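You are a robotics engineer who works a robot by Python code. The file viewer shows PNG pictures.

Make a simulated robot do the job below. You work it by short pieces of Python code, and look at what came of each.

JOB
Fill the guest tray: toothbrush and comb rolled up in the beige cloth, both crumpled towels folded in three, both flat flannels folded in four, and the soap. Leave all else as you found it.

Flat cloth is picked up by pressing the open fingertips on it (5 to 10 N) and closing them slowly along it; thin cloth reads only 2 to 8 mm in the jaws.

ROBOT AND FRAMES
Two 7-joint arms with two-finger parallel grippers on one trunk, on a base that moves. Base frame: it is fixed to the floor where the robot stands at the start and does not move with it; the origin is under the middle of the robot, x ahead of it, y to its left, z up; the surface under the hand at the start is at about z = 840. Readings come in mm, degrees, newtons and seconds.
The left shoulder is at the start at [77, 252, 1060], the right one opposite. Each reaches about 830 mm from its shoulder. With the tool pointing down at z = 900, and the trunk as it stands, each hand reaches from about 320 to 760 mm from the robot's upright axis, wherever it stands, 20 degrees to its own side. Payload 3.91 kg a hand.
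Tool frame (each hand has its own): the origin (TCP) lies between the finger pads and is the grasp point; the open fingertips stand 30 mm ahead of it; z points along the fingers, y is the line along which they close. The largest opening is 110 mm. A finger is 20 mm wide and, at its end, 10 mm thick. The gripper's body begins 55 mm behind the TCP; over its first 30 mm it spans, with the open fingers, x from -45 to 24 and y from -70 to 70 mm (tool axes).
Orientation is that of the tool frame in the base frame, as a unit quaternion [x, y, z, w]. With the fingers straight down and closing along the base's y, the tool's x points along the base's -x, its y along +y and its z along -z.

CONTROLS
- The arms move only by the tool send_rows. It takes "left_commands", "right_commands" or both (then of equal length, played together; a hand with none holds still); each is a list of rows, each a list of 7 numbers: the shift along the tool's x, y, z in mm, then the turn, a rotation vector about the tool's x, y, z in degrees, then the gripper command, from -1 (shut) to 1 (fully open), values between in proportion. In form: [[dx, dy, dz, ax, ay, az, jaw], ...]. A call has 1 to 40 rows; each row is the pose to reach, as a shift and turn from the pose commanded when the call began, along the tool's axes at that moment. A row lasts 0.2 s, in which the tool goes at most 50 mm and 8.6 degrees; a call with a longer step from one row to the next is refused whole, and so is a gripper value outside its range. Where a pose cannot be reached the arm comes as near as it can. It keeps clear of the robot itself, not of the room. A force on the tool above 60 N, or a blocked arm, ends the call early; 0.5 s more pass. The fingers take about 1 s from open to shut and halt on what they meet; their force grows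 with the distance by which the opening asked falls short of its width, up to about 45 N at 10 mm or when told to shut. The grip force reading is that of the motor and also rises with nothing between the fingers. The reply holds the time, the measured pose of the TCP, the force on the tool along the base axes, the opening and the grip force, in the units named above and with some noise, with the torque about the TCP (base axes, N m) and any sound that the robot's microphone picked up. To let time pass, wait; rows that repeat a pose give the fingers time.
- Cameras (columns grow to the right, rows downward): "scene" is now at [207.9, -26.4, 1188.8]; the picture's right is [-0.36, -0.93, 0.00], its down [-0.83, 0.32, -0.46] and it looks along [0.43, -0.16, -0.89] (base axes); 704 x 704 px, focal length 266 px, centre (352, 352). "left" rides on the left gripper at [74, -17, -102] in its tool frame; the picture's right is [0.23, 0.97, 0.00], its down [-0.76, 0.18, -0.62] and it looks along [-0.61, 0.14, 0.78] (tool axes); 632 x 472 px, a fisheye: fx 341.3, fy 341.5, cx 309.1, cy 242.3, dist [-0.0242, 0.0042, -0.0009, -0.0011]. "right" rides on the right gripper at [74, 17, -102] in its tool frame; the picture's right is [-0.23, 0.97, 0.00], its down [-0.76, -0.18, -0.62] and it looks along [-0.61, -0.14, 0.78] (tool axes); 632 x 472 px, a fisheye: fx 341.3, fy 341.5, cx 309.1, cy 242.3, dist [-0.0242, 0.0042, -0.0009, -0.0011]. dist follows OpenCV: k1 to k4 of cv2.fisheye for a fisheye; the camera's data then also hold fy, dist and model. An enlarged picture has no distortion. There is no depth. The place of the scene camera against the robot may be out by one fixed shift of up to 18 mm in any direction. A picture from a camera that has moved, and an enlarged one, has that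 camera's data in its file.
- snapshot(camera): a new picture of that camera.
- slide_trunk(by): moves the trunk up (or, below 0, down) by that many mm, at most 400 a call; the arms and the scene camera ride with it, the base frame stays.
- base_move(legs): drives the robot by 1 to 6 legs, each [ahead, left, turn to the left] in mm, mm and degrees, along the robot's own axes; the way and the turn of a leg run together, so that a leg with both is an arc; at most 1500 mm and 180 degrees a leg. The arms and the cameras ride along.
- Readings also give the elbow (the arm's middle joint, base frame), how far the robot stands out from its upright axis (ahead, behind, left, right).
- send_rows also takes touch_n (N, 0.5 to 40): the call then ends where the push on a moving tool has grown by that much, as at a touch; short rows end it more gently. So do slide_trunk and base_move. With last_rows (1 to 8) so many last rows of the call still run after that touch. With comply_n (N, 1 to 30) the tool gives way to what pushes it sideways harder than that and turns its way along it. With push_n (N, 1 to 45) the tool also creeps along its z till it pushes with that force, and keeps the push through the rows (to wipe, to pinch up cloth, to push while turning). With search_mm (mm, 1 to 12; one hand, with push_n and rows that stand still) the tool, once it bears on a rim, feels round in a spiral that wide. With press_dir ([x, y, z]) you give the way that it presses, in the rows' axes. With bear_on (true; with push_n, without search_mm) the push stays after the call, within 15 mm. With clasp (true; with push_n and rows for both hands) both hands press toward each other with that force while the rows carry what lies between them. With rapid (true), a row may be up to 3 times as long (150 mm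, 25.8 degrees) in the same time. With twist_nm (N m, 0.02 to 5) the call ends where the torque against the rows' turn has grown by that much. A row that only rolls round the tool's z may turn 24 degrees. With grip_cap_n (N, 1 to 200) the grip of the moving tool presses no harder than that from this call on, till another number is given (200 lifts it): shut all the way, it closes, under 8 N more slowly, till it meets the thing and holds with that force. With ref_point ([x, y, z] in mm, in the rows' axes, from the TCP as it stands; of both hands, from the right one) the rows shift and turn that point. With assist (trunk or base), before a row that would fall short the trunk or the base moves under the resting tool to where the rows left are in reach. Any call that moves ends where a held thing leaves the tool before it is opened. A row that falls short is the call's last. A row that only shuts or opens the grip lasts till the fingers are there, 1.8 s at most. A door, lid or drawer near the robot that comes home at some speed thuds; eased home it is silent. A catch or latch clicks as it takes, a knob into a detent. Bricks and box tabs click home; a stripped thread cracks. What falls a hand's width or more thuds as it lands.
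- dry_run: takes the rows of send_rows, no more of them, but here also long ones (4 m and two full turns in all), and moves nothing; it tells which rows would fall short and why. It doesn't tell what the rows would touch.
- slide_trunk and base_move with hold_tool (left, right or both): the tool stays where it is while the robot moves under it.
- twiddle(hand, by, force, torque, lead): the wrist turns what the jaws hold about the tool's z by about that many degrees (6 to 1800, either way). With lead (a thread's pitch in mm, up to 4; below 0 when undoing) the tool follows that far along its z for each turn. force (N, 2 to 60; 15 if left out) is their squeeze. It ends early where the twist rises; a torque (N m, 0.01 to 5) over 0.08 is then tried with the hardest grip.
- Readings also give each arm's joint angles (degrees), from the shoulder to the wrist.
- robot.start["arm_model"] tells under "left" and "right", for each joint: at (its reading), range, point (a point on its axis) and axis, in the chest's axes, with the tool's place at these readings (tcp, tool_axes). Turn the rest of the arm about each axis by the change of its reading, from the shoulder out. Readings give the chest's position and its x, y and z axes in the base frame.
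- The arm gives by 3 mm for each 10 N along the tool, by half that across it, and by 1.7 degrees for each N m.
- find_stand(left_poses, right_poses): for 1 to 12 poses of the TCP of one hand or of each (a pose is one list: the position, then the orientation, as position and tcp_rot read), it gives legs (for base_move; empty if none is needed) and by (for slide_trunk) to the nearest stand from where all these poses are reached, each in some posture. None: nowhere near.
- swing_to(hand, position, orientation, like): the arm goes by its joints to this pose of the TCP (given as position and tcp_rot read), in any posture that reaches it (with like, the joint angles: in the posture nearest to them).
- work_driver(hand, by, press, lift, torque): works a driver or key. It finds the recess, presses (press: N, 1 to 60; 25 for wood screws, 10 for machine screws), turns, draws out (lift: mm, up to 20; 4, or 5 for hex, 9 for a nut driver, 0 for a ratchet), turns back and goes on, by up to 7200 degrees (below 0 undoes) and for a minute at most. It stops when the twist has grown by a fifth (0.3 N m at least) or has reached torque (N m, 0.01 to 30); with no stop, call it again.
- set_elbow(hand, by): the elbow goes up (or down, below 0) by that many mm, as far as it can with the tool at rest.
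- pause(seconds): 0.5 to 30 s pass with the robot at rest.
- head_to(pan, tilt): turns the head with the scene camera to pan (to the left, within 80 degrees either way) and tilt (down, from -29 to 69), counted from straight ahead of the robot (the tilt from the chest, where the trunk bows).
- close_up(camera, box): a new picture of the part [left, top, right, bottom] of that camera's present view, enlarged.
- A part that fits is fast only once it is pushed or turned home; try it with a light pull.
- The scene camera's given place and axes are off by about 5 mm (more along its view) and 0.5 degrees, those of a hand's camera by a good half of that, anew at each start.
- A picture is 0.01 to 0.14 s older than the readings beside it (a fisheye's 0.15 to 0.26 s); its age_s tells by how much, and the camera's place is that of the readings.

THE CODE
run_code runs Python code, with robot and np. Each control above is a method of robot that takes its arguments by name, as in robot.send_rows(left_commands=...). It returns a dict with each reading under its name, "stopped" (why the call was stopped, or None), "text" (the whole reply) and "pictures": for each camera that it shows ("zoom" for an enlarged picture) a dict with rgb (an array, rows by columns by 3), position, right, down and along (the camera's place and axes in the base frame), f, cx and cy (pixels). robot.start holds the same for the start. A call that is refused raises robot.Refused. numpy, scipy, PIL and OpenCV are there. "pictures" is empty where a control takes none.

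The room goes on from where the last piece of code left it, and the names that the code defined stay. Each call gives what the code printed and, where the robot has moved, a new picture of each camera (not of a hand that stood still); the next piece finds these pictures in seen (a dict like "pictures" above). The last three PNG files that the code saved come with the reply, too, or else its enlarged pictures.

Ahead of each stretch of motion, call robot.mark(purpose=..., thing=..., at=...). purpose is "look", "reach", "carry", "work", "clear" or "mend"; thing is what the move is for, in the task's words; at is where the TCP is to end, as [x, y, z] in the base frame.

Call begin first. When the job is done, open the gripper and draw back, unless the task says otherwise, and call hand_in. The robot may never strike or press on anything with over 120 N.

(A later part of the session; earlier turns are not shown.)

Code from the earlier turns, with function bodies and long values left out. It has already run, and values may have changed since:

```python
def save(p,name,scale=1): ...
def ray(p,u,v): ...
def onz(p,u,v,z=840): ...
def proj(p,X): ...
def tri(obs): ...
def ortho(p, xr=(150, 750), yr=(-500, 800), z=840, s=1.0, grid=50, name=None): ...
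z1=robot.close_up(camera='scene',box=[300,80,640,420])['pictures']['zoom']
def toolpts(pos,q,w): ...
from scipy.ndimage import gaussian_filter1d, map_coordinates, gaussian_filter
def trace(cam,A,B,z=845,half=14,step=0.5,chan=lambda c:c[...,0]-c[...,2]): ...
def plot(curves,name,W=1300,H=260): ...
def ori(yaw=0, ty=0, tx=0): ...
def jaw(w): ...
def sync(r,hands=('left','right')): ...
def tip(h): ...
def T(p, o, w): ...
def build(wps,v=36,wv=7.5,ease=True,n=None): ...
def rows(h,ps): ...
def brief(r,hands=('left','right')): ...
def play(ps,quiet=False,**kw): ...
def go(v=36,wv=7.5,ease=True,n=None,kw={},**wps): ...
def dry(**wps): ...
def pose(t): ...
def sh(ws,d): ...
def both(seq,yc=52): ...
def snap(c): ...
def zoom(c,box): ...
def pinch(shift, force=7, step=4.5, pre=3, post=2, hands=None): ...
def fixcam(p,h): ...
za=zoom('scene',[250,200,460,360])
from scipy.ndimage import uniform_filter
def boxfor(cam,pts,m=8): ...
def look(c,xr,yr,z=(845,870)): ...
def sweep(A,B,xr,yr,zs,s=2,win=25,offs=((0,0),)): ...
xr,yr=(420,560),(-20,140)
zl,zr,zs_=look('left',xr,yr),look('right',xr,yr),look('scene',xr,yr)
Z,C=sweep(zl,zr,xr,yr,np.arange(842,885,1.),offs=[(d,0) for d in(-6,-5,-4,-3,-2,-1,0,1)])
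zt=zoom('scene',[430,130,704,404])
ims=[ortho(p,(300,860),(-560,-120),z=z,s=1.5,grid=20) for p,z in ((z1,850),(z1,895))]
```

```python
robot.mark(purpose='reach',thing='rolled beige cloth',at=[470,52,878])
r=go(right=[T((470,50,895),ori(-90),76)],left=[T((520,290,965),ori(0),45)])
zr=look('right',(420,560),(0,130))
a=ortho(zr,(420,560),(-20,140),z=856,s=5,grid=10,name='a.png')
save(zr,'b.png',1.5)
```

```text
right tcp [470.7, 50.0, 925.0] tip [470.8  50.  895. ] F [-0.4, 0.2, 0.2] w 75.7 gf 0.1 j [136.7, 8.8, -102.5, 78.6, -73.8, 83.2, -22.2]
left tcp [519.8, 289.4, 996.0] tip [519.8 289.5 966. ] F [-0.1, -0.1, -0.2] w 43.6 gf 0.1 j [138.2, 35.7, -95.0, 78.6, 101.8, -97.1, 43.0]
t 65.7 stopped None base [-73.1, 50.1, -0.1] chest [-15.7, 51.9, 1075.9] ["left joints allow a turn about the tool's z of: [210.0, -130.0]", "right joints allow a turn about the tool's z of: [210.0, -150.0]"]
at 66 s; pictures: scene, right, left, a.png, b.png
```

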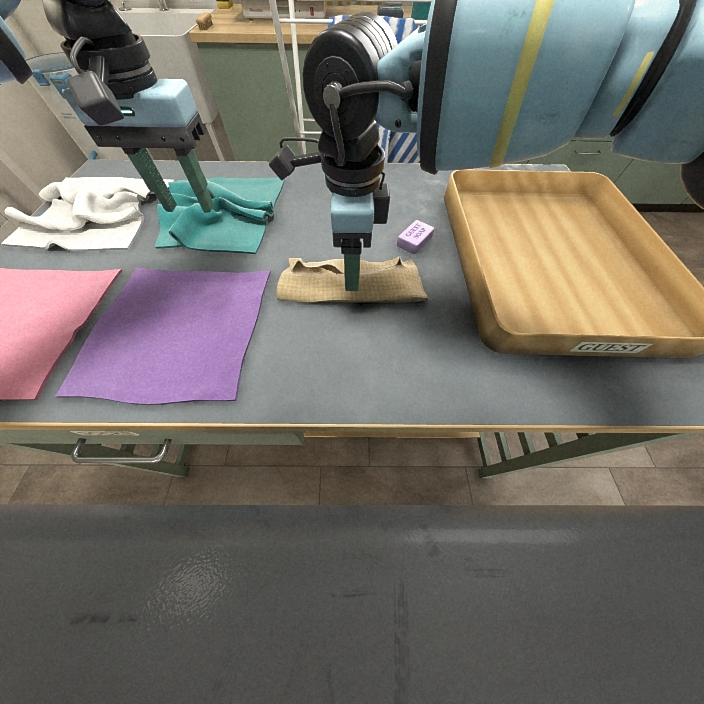

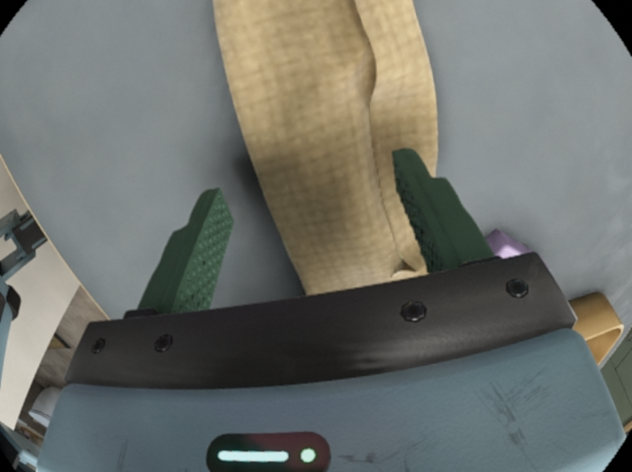

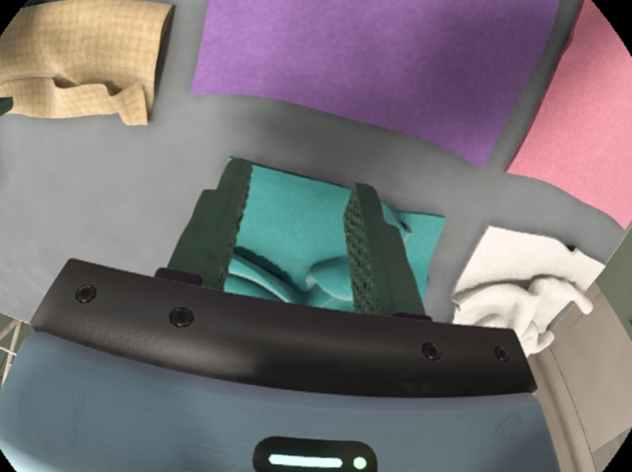

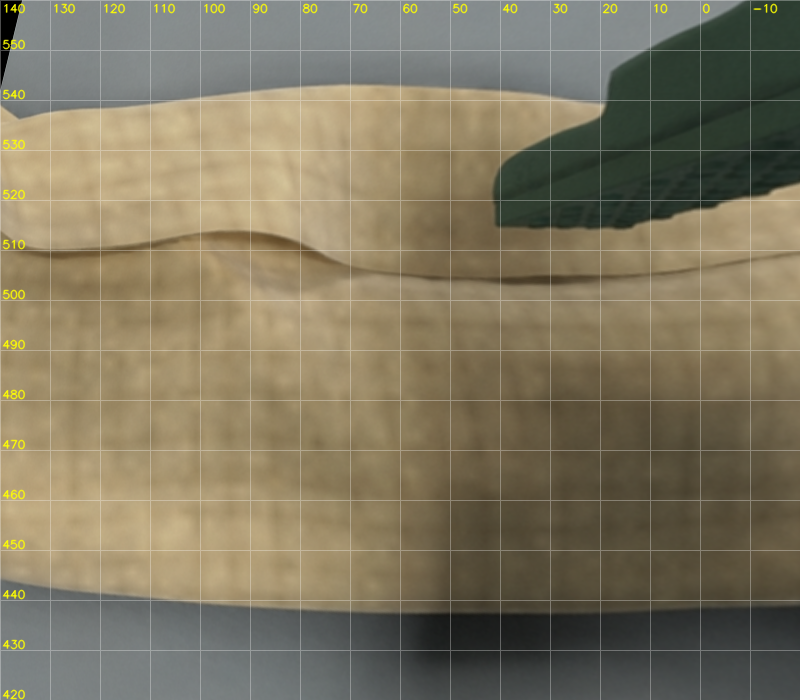

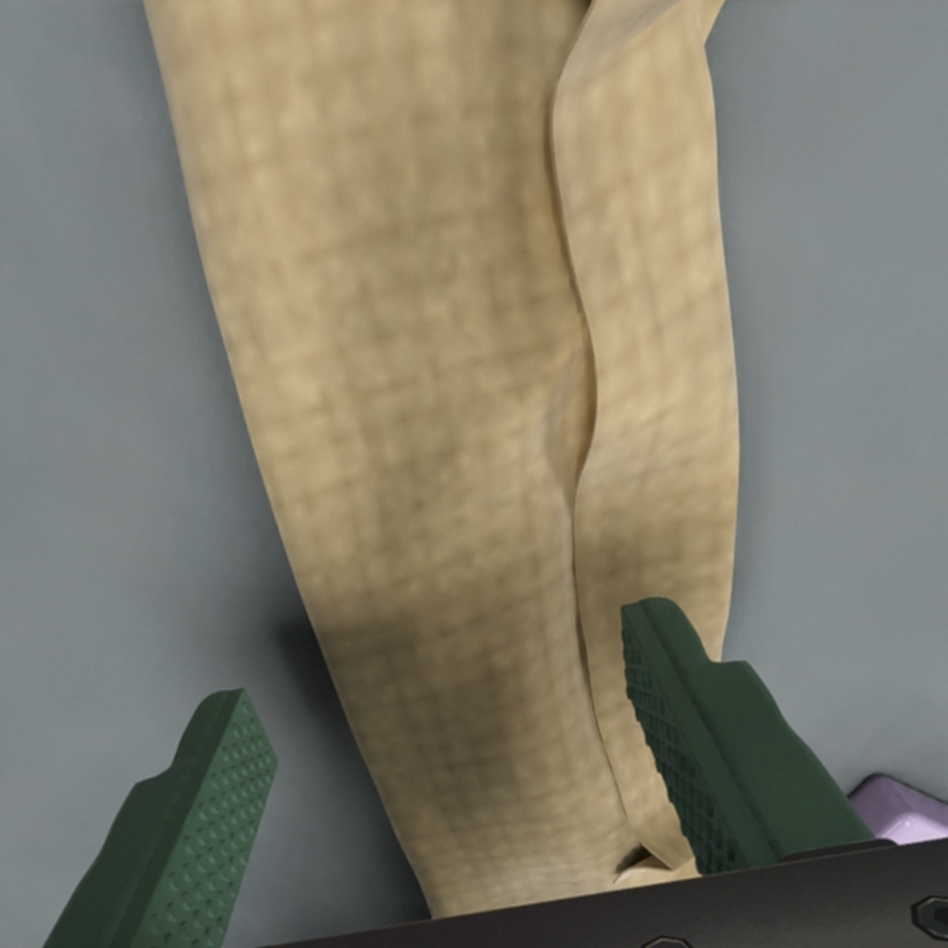

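```python
o=ori(-90)
go(right=[T((465.5,50,872),o,76)],v=14,kw=dict(quiet=True))
r=go(right=[T((465.5,50,847),o,76)],v=4,ease=False,kw=dict(touch_n=2.5))
save(zoom('right',[200,60,470,300]),'a.png',1.3)
```

```text
right tcp [465.8, 50.3, 876.8] tip [465.8  50.3 846.8] F [-0.3, 0.3, 1.0] w 75.7 gf 0.0 j [132.6, 8.9, -104.8, 80.5, -77.4, 79.0, -20.5]
t 68.5 stopped None base [-73.1, 50.1, -0.1] chest [-15.7, 52.0, 1075.9] ["right joints allow a turn about the tool's z of: [210.0, -150.0]"]
at 69 s; pictures: scene, right, a.png
```

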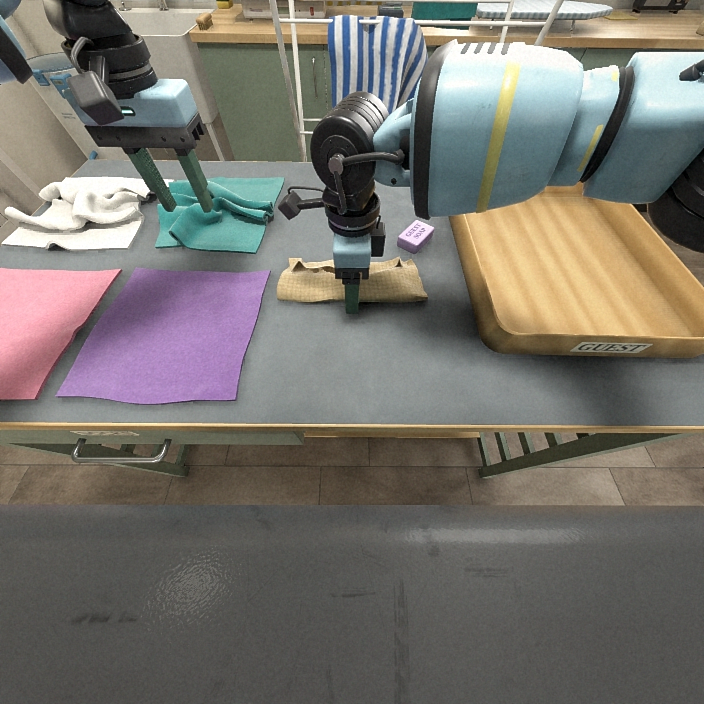

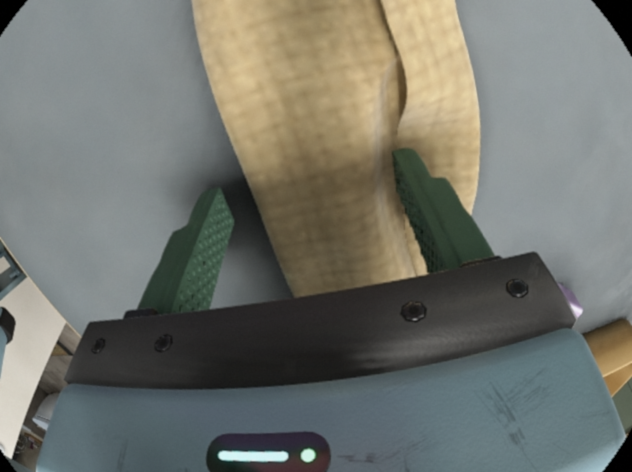

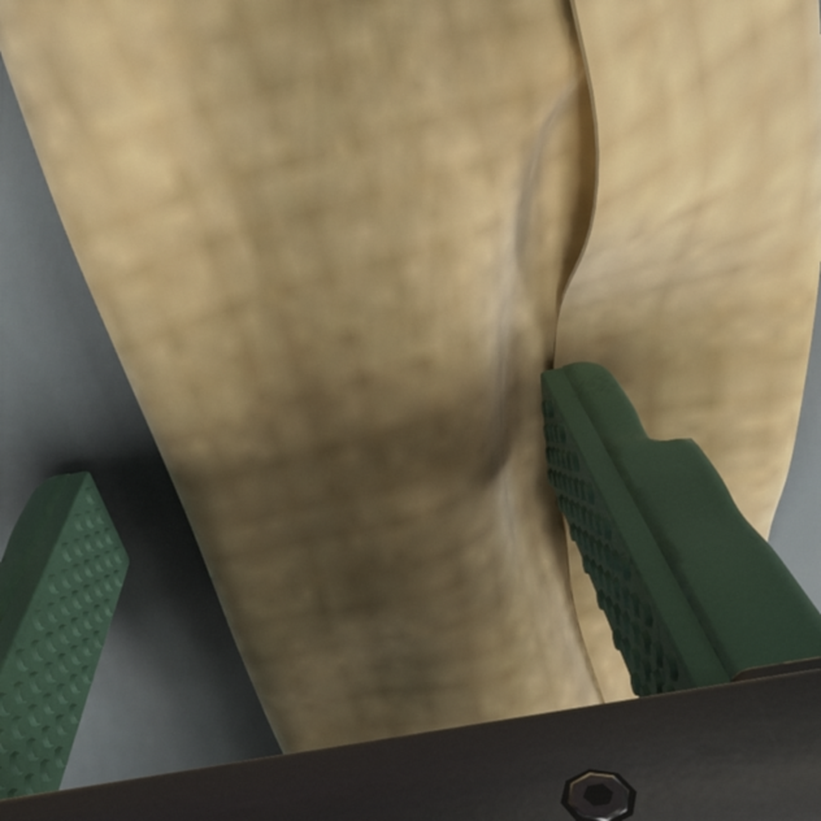

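```python
o=ori(-90)
r=go(right=[T((479,50,847.3),o,44)],n=5,ease=False,kw=dict(grip_cap_n=18))
r=go(right=[T((480,50,847.3),o,20)],n=1,ease=False)
r=go(right=[T((480,50,847.3),o,20)],n=2,ease=False)
save(zoom('right',[170,30,470,300]),'a.png',1.3)
save(zoom('scene',[260,220,440,340]),'b.png',1.3)
```

```text
right tcp [479.3, 50.0, 877.1] tip [479.3  50.  847.1] F [-0.4, -0.2, 0.5] w 48.1 gf 0.8 j [132.0, 7.9, -104.5, 76.7, -77.2, 79.7, -23.5]
t 70.0 stopped None base [-73.1, 50.1, -0.1] chest [-15.8, 52.0, 1075.9] ["right joints allow a turn about the tool's z of: [200.0, -150.0]"]
right tcp [479.7, 50.1, 877.8] tip [479.8  50.1 847.8] F [-0.6, 0.4, 1.9] w 43.2 gf 12.9 j [132.1, 7.9, -104.5, 76.7, -77.3, 79.7, -23.4]
t 70.7 stopped None base [-73.1, 50.1, -0.1] chest [-15.8, 52.1, 1075.9] ["right joints allow a turn about the tool's z of: [200.0, -150.0]"]
right tcp [480.6, 50.0, 877.8] tip [480.6  50.  847.8] F [-0.7, 0.0, 2.6] w 43.0 gf 17.3 j [132.0, 7.9, -104.5, 76.4, -77.2, 79.8, -23.7]
t 71.3 stopped None base [-73.1, 50.1, -0.1] chest [-16.0, 52.0, 1075.9] ["right joints allow a turn about the tool's z of: [200.0, -150.0]"]
at 71 s; pictures: scene, right, a.png, b.png
```

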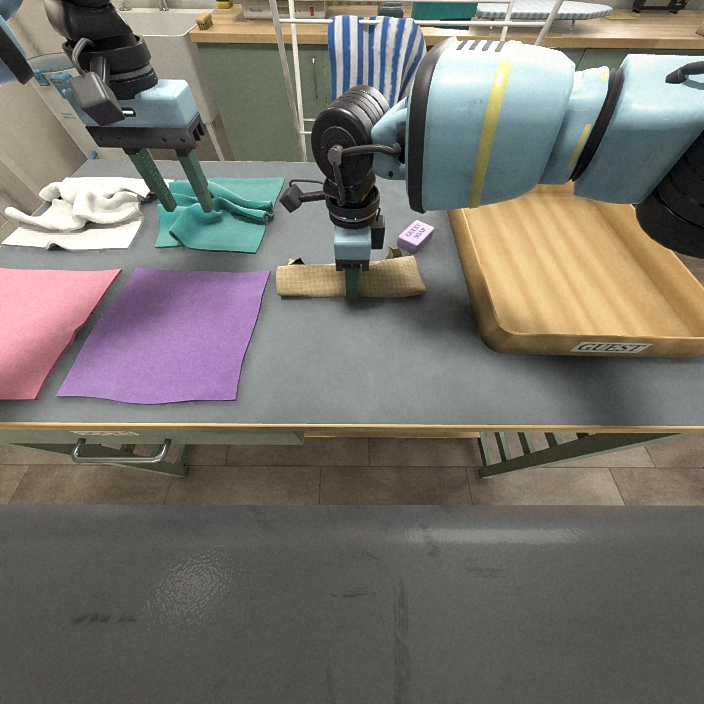

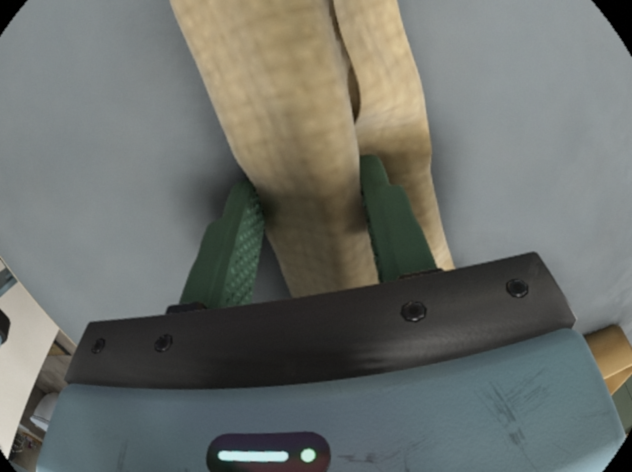

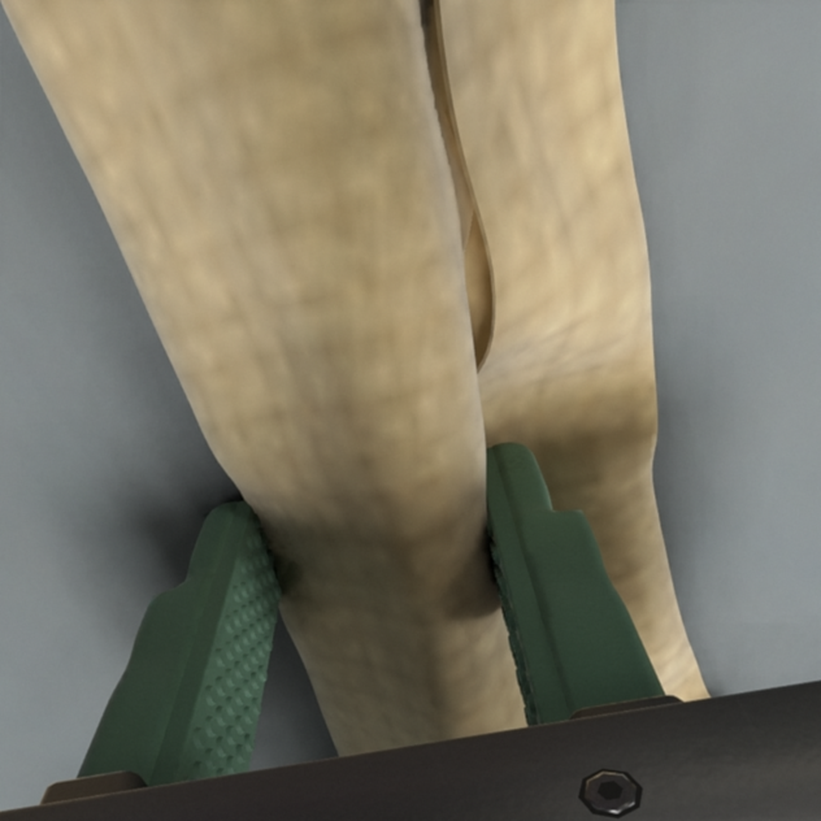

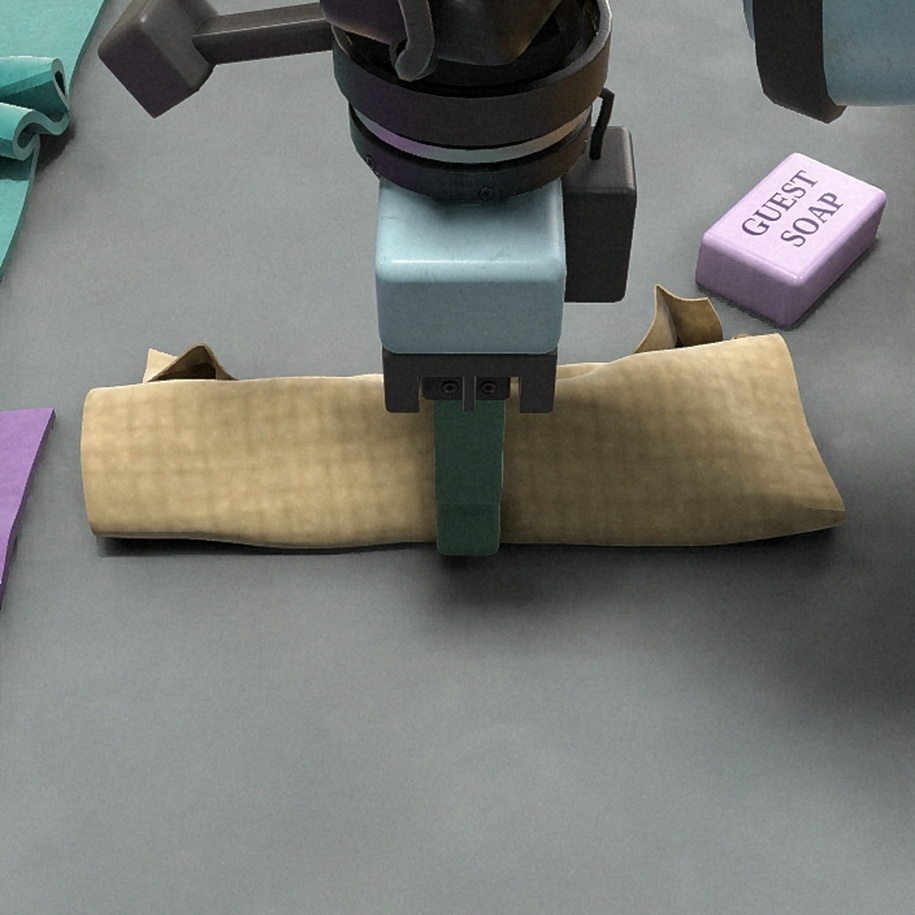

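```python
robot.mark(purpose='carry',thing='rolled beige cloth',at=[420,-320,882])
o=ori(-90)
r=go(right=[T((482,50,880),o,20),T((478,40,945),o,20),T((460,0,985),o,20)],v=[12,20,24])
save(zoom('right',[170,0,470,300]),'a.png',1.3)
save(zoom('scene',[250,170,560,380]),'b.png',1.4)
save(zoom('left',[0,0,200,200]),'c.png',1.3)
```

```text
right tcp [459.5, -0.6, 1014.8] tip [ 4.596e+02 -6.000e-01  9.848e+02] F [-0.1, 0.1, -0.4] w 42.9 gf 16.7 j [144.6, 16.9, -98.1, 83.4, -68.7, 91.2, -24.7]
t 73.7 stopped None base [-73.1, 50.1, -0.1] chest [-15.8, 52.0, 1075.9] ["right joints allow a turn about the tool's z of: [210.0, -150.0]"]
at 74 s; pictures: scene, right, a.png, b.png, c.png
```

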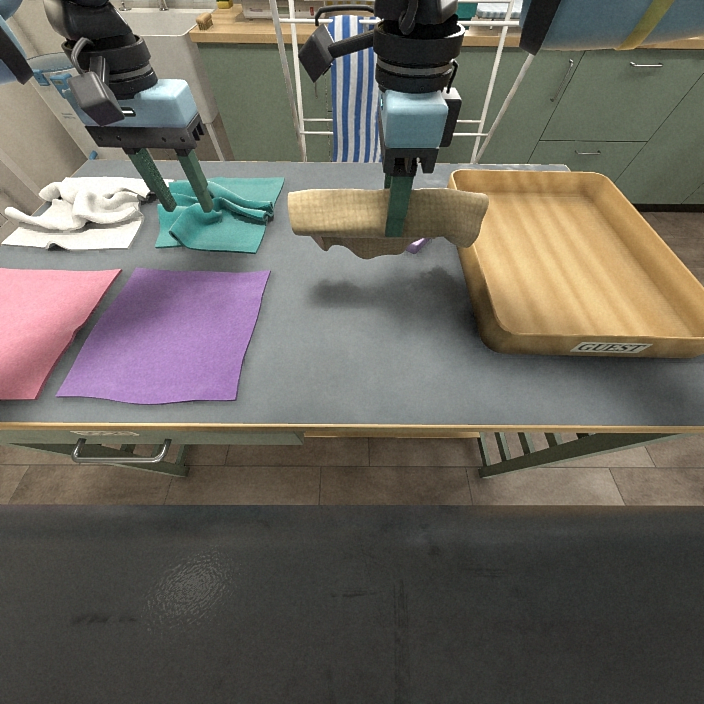

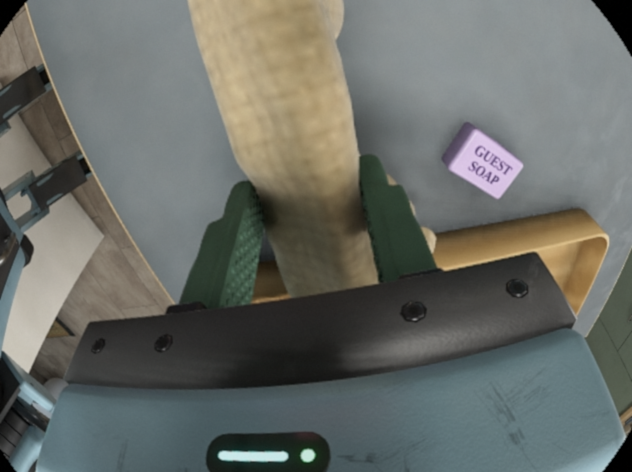

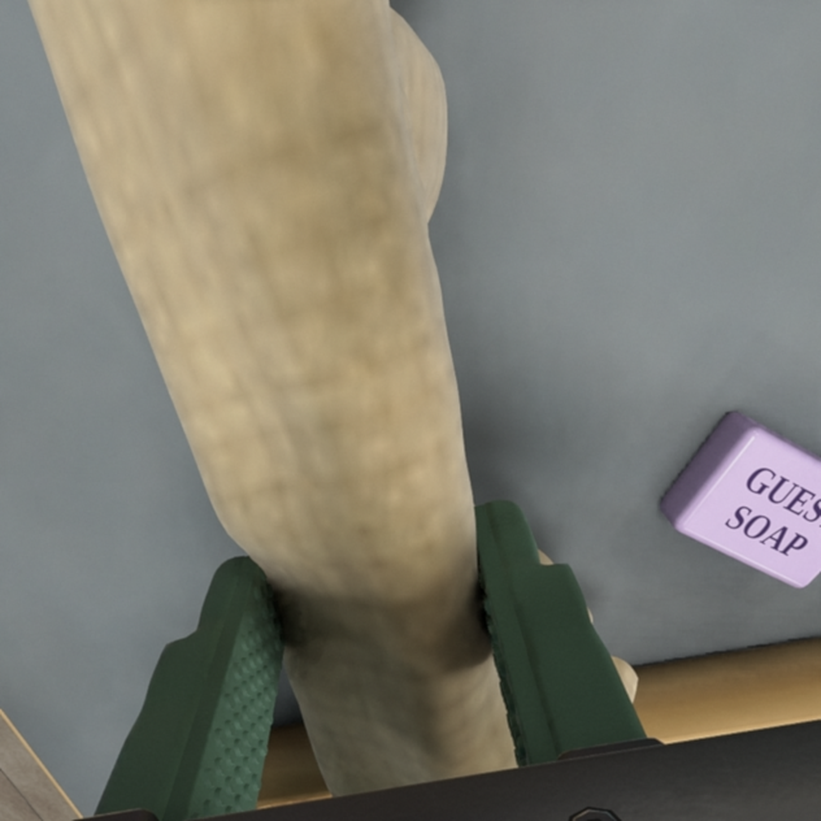

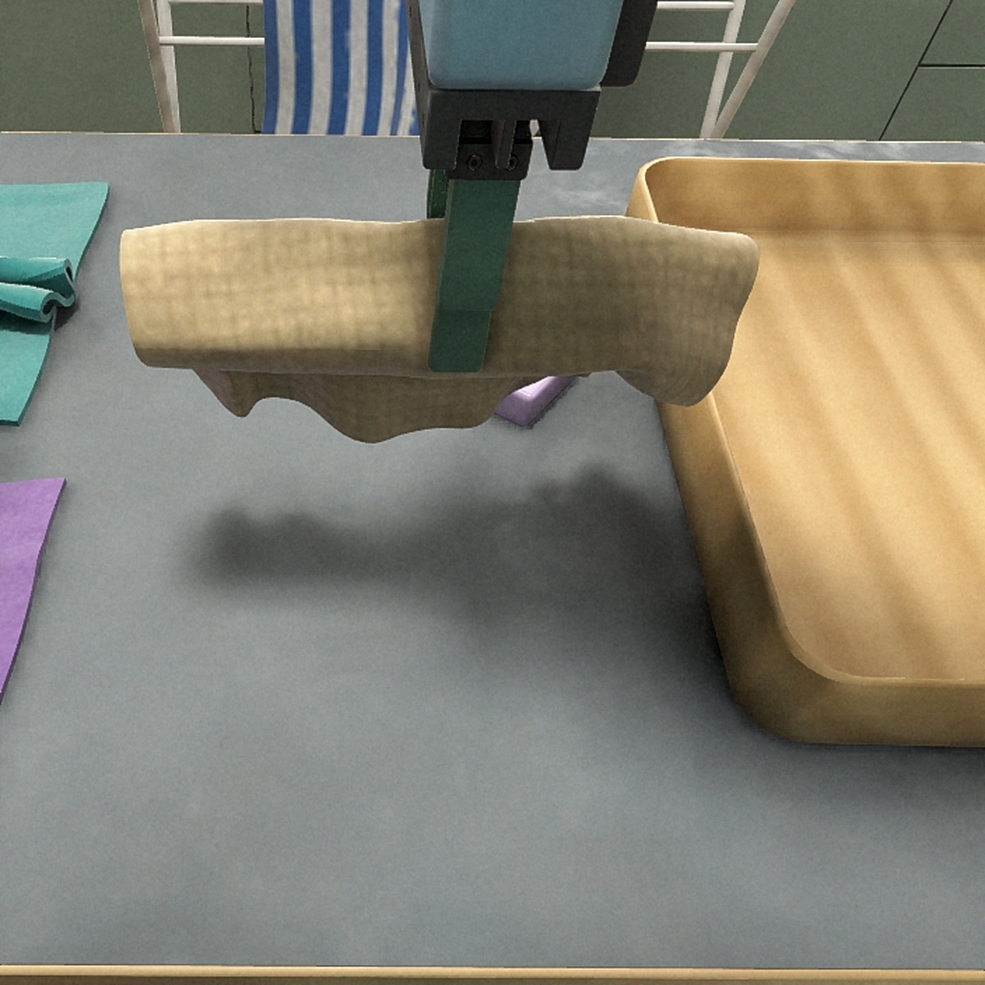

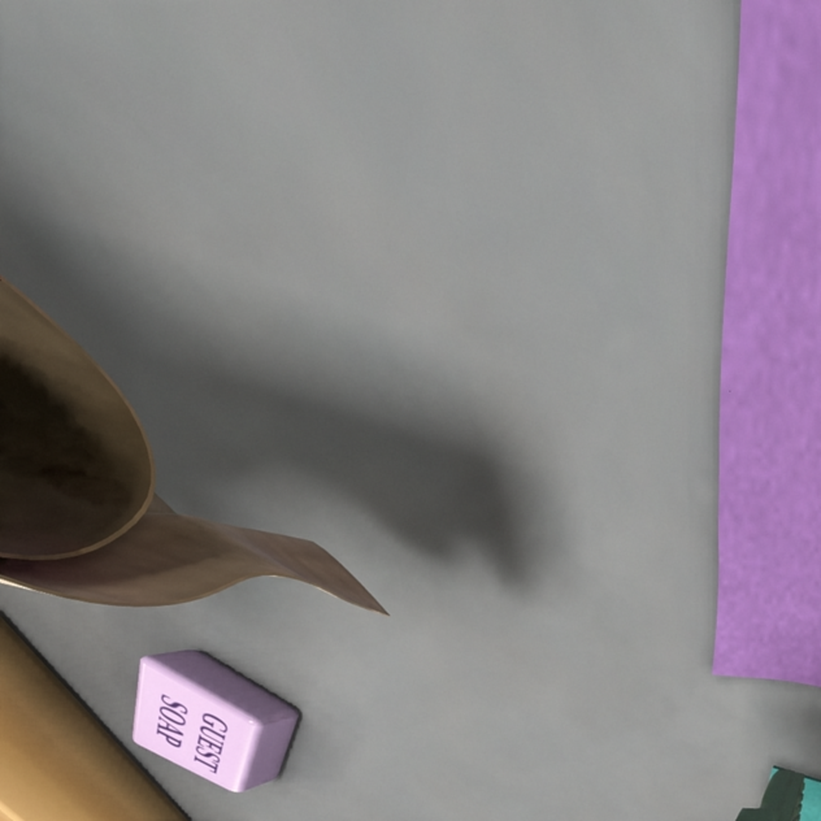

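```python
zb=zoom('scene',[250,170,560,380])
def onx(p,u,v,x):
    w=ray(p,u,v); o=np.array(p['position']); return o+w*(x-o[0])/w[0]
def ony(p,u,v,y):
    w=ray(p,u,v); o=np.array(p['position']); return o+w*(y-o[1])/w[1]
for u,v in[(240,415),(280,397),(370,441),(470,428),(530,385),(600,372)]:
    print([onx(zb,u/1.4,v/1.4,x).round(0) for x in(480,490,505)])
print('ends',onx(zb,122/1.4,235/1.4,460),onx(zb,758/1.4,240/1.4,460),onx(zb,700/1.4,405/1.4,450))
save(zoom('right',[340,140,480,280]),'a.png',1.3)
save(zoom('left',[0,20,110,190]),'b.png',1.3)
save(zoom('scene',[400,170,510,270]),'c.png',1.3)
```

```text
[array([480.,  93., 921.]), array([490.,  94., 913.]), array([505.,  96., 901.])]
[array([480.,  73., 931.]), array([490.,  74., 924.]), array([505.,  75., 912.])]
[array([480.,  29., 905.]), array([490.,  29., 897.]), array([505.,  28., 884.])]
[array([480., -19., 913.]), array([490., -22., 905.]), array([505., -25., 892.])]
[array([480., -44., 938.]), array([490., -47., 930.]), array([505., -51., 919.])]
[array([480., -75., 945.]), array([490., -78., 938.]), array([505., -84., 926.])]
ends [ 460.          127.94843612 1018.31102679] [ 460.         -110.42117536 1016.54234801] [ 450.         -111.76571469  950.83753978]
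at 74 s; pictures: a.png, b.png, c.png
```

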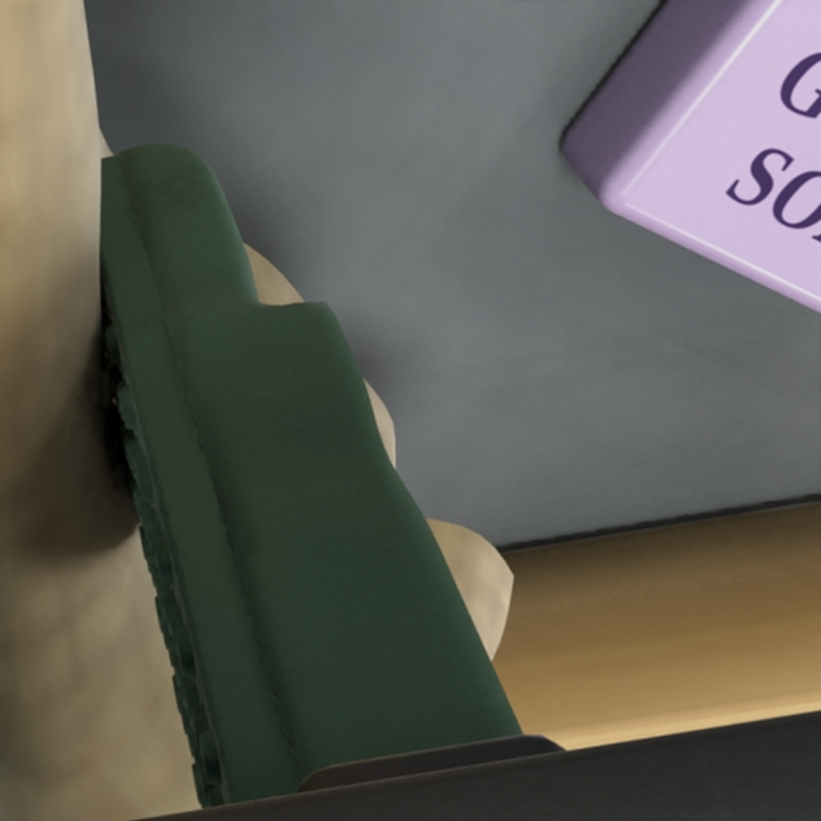

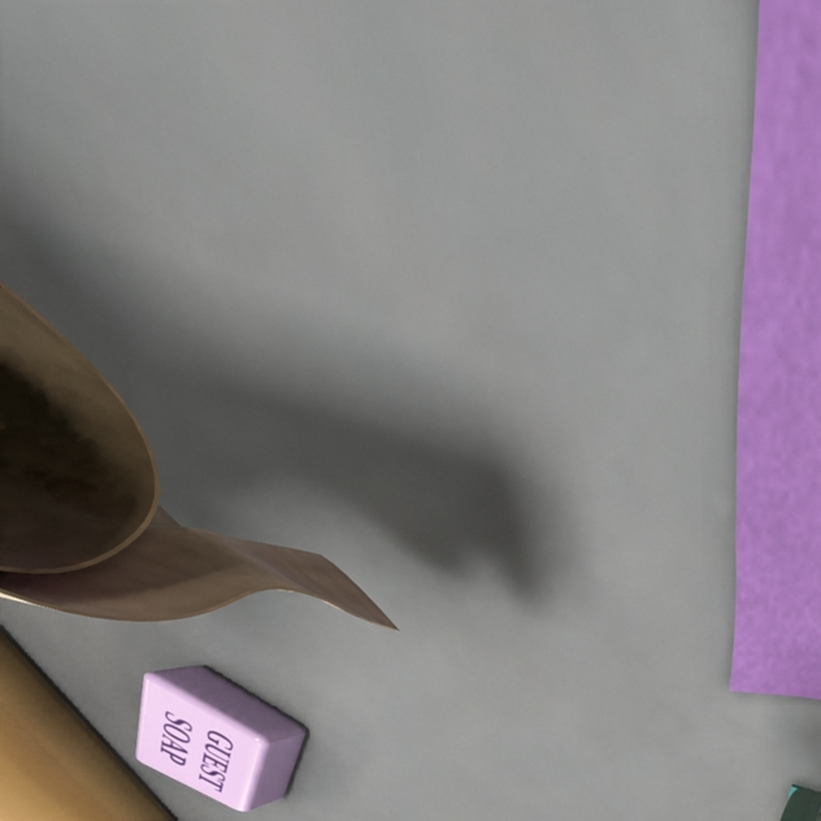

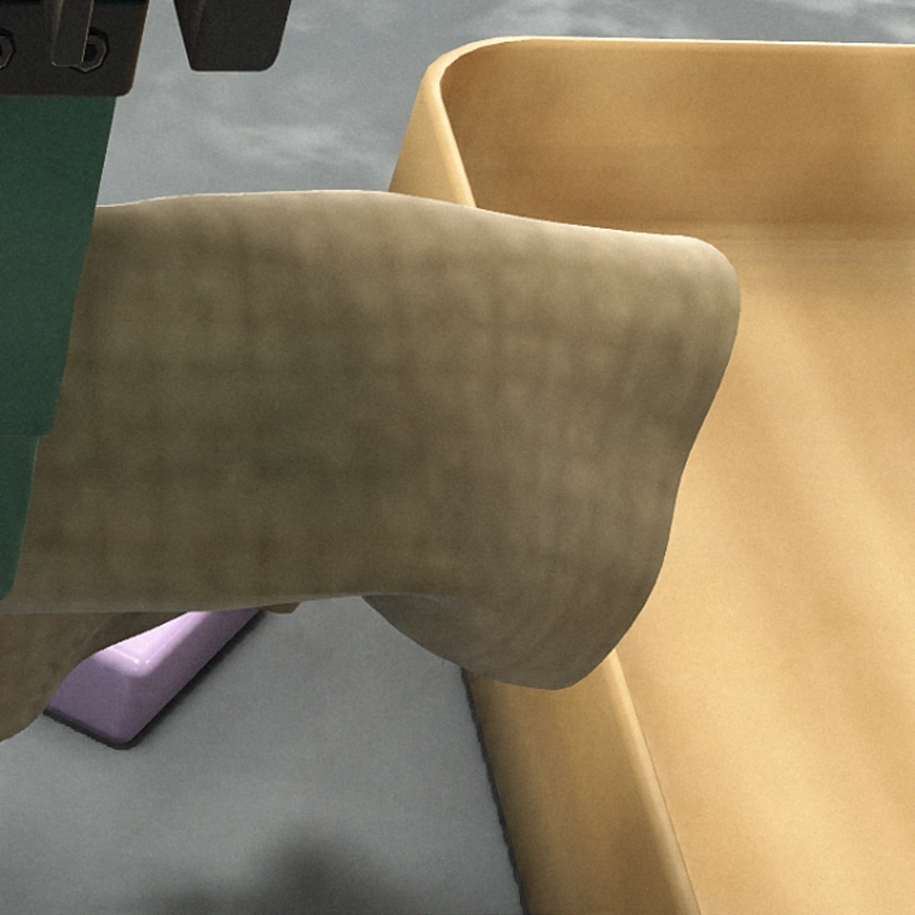

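```python
robot.mark(purpose='carry',thing='rolled beige cloth',at=[720,-335,884])
o=ori(-91)
r=go(right=[T((470,-90,1002),o,20),T((485,-183,1002),o,20)],v=28)
r=robot.base_move(legs=[[72,-152,0]]); sync(r); brief(r)
dry(right=[T((575,-335,935),o,20),T((660,-335,900),ori(-91,-4),20),T((722,-336,857),ori(-91,-10),20),T((715,-336,930),ori(-91,-12),55)])
```

```text
right tcp [484.3, -183.5, 1032.3] tip [ 484.5 -183.4 1002.3] F [0.1, 0.2, -0.2] w 42.9 gf 16.4 j [146.1, 39.3, -99.1, 86.7, -72.0, 97.0, -41.9]
t 76.2 stopped None base [-73.1, 50.1, -0.1] chest [-15.8, 52.0, 1076.3] ["right joints allow a turn about the tool's z of: [220.0, -130.0]"]
left tcp [592.2, 134.7, 995.4] tip [592.2 134.8 965.4] F [0.1, 0.0, -0.2] w 43.6 gf 0.2 j [138.1, 35.7, -95.0, 78.5, 101.8, -97.0, 43.0]
right tcp [554.9, -338.0, 1031.9] tip [ 555.1 -337.9 1001.9] F [-0.2, 0.2, -0.2] w 42.8 gf 16.2 j [146.0, 39.3, -99.1, 86.7, -72.0, 97.0, -41.8]
t 82.3 stopped None base [-2.1, -100.3, -0.1] chest [55.3, -101.6, 1076.2] []
every row is in reach
at 82 s; pictures: scene, right, left
```

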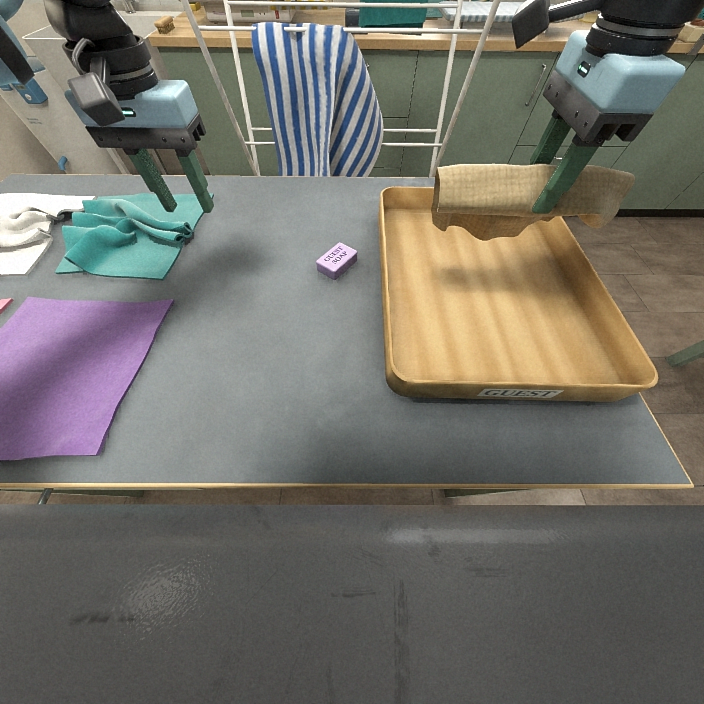

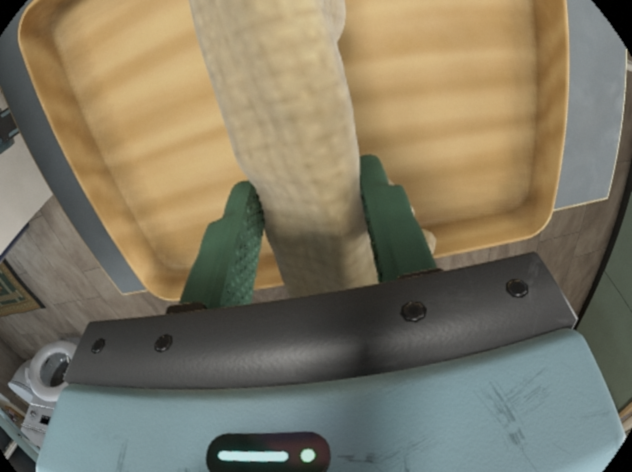

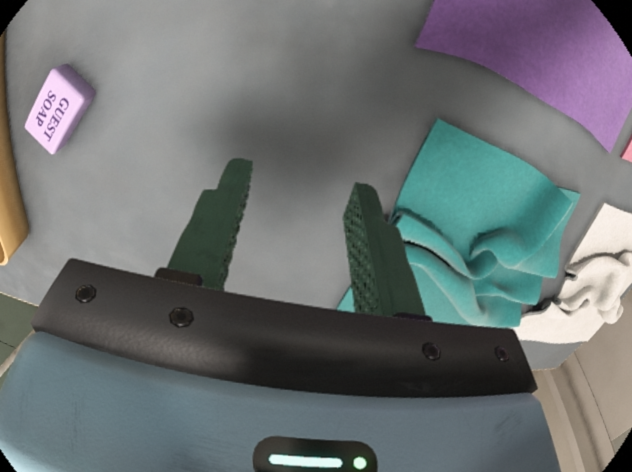

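```python
Ra=fixcam(seen['right'],'right')
print('far rim',[onz(Ra,u,v,895).round(0) for u,v in[(568,40),(566,120),(556,200)]],'near',[onz(Ra,u,v,895).round(0) for u,v in[(22,50),(75,190)]],'right',onz(Ra,480,244,895).round(0))
o=ori(-91)
r=go(right=[T((560,-335,945),o,20),T((595,-334,912),o,20),T((650,-335,888),ori(-91,-3),20),T((695,-336,872),ori(-91,-8),20)],v=[22,16,14,12])
save(zoom('scene',[390,150,620,300]),'a.png',1.4)
```

```text
far rim [array([ 782., -301.,  895.]), array([ 780., -374.,  895.]), array([ 780., -461.,  895.])] near [array([ 340., -185.,  895.]), array([ 325., -333.,  895.])] right [ 690. -496.  895.]
right tcp [691.1, -335.4, 901.9] tip [ 695.2 -335.3  872.2] F [0.0, 0.2, 0.0] w 42.8 gf 16.4 j [129.9, 24.6, -102.4, 55.9, -82.9, 79.6, -58.2]
t 85.8 stopped None base [-2.2, -100.1, -0.1] chest [55.1, -101.2, 1076.6] ["right joints allow a turn about the tool's z of: [230.0, -110.0]"]
at 86 s; pictures: scene, right, a.png
```

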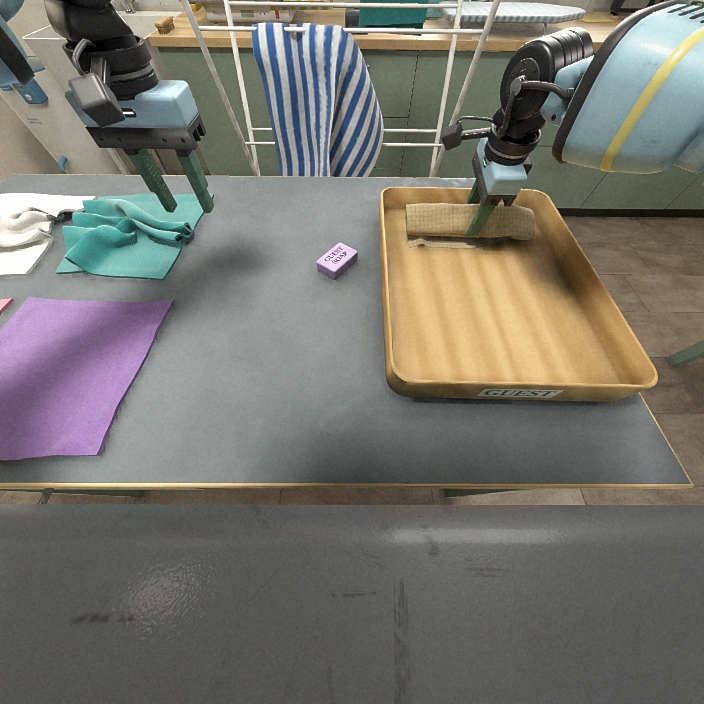

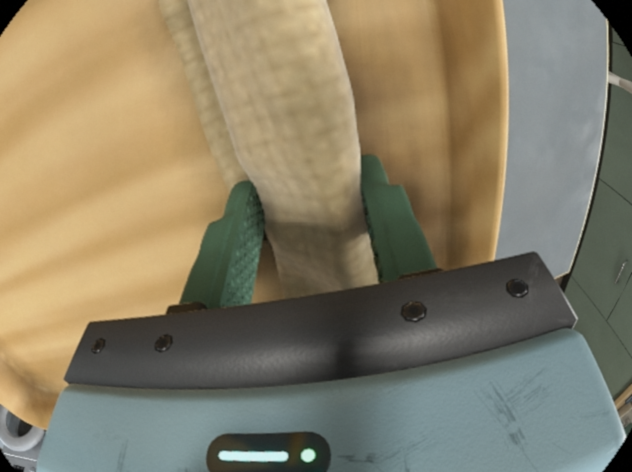

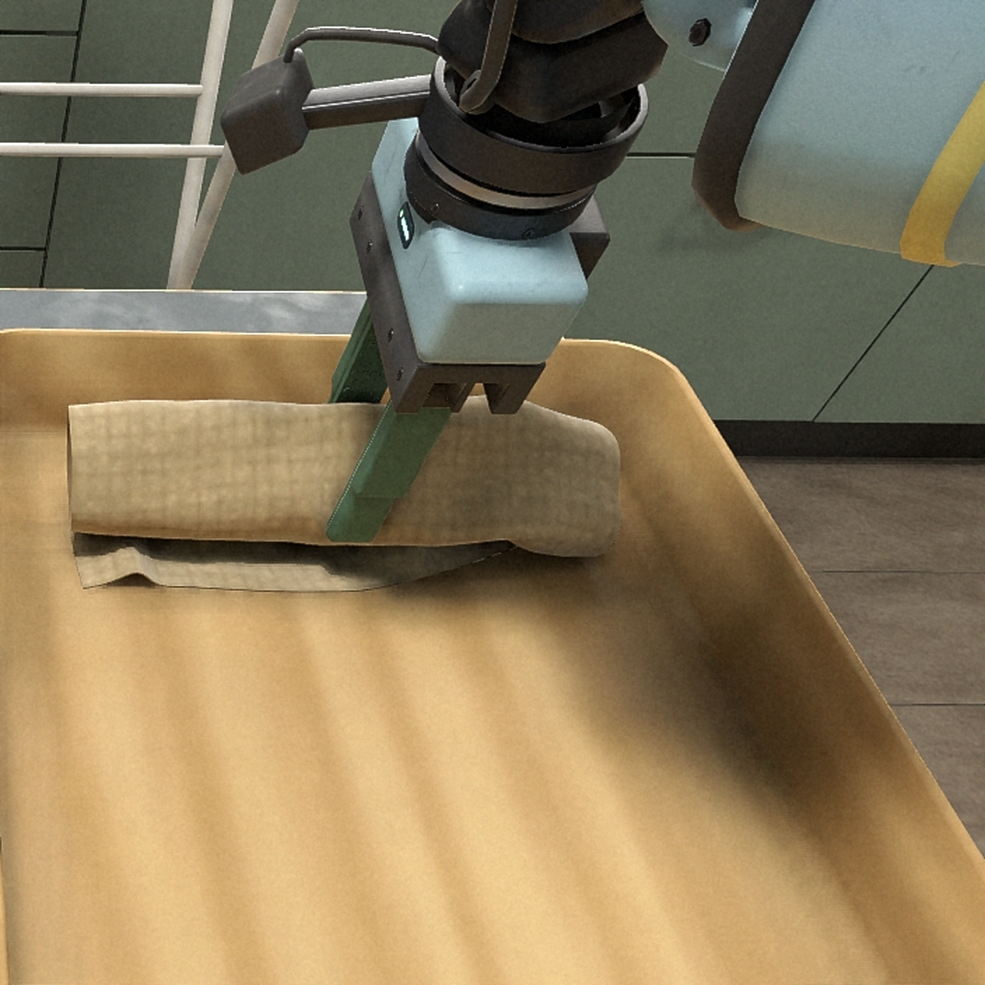

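```python
o=ori(-91,-7)
go(right=[T((718,-336,862),o,20)],v=10,kw=dict(quiet=True))
r=go(right=[T((724,-336,850),o,20)],v=3,ease=False,kw=dict(touch_n=2))
p=tip('right')
robot.mark(purpose='clear',thing='rolled beige cloth',at=[690,-330,970])
go(right=[T(p+[-3,0,0.5],o,58)],n=4,ease=False,kw=dict(grip_cap_n=200,quiet=True))
r=go(right=[T(p+[-9,0,45],o,62),T((660,-320,955),ori(-80,-5),62)],v=[14,28])
save(zoom('scene',[390,150,620,300]),'a.png',1.4)
```

```text
right tcp [717.6, -335.1, 885.6] tip [ 721.3 -335.2  855.8] F [-0.4, 0.3, 0.6] w 42.8 gf 15.8 j [126.6, 17.0, -101.7, 39.9, -82.2, 80.1, -66.5]
t 88.4 stopped stopped in row 5 (right hand): the force on the tool changed by as much as was asked; the commanded pose now lies on the row's line, as far along as the tool got base [-2.2, -100.1, -0.1] chest [55.0, -101.1, 1076.6] ["right joints allow a turn about the tool's z of: [240.0, -100.0]", "stopped in row 5 (right hand): the force on the tool changed by as much as was asked; the commanded pose now lies on the row's line, as far along as the tool got"]
right tcp [657.5, -320.5, 984.7] tip [ 660.1 -320.5  954.8] F [-0.3, 0.4, 0.1] w 61.8 gf 0.0 j [137.1, 26.1, -98.8, 61.8, -79.9, 90.5, -65.2]
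t 91.4 stopped None base [-2.1, -100.1, -0.1] chest [55.4, -100.9, 1076.5] ["right joints allow a turn about the tool's z of: [240.0, -100.0]"]
at 91 s; pictures: scene, right, a.png
```

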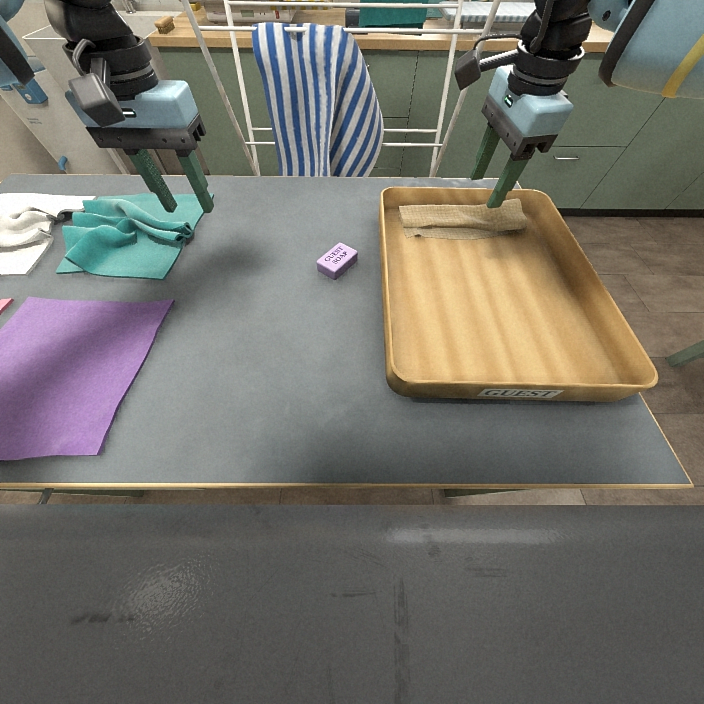

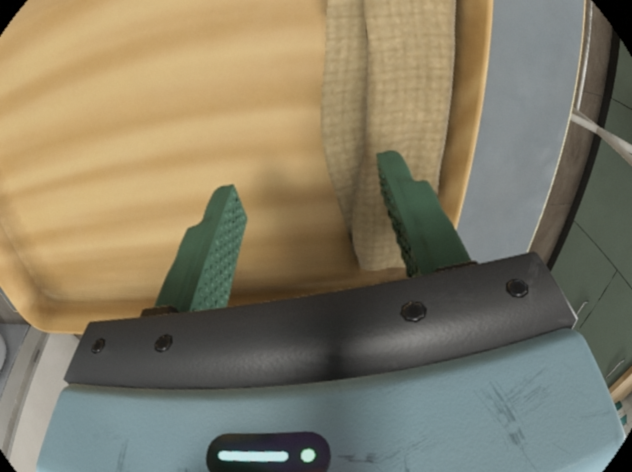

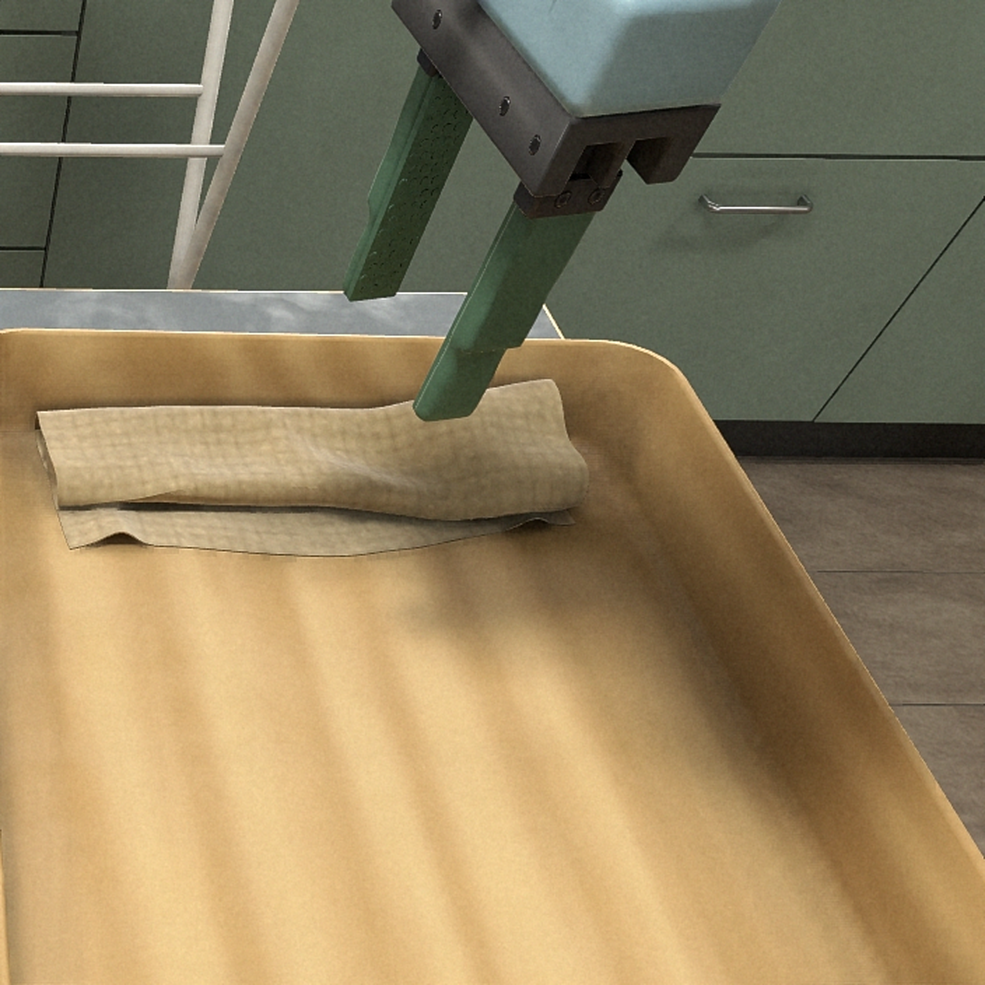

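```python
zr=look('right',(650,780),(-470,-230)); zs=look('scene',(650,780),(-470,-180))
save(np.vstack([ortho(zr,(640,800),(-490,-160),z=856,s=3,grid=20),ortho(zs,(640,800),(-490,-160),z=856,s=3,grid=20)]),'a.png')
zl=look('left',(560,860),(220,480)); zs2=look('scene',(560,860),(220,480))
save(np.hstack([ortho(zl,(540,900),(200,520),z=848,s=2,grid=20),ortho(zs2,(540,900),(200,520),z=848,s=2,grid=20)]),'b.png')
save(zs2,'c.png',1.5)
```

```text
at 91 s; pictures: a.png, b.png, c.png
```

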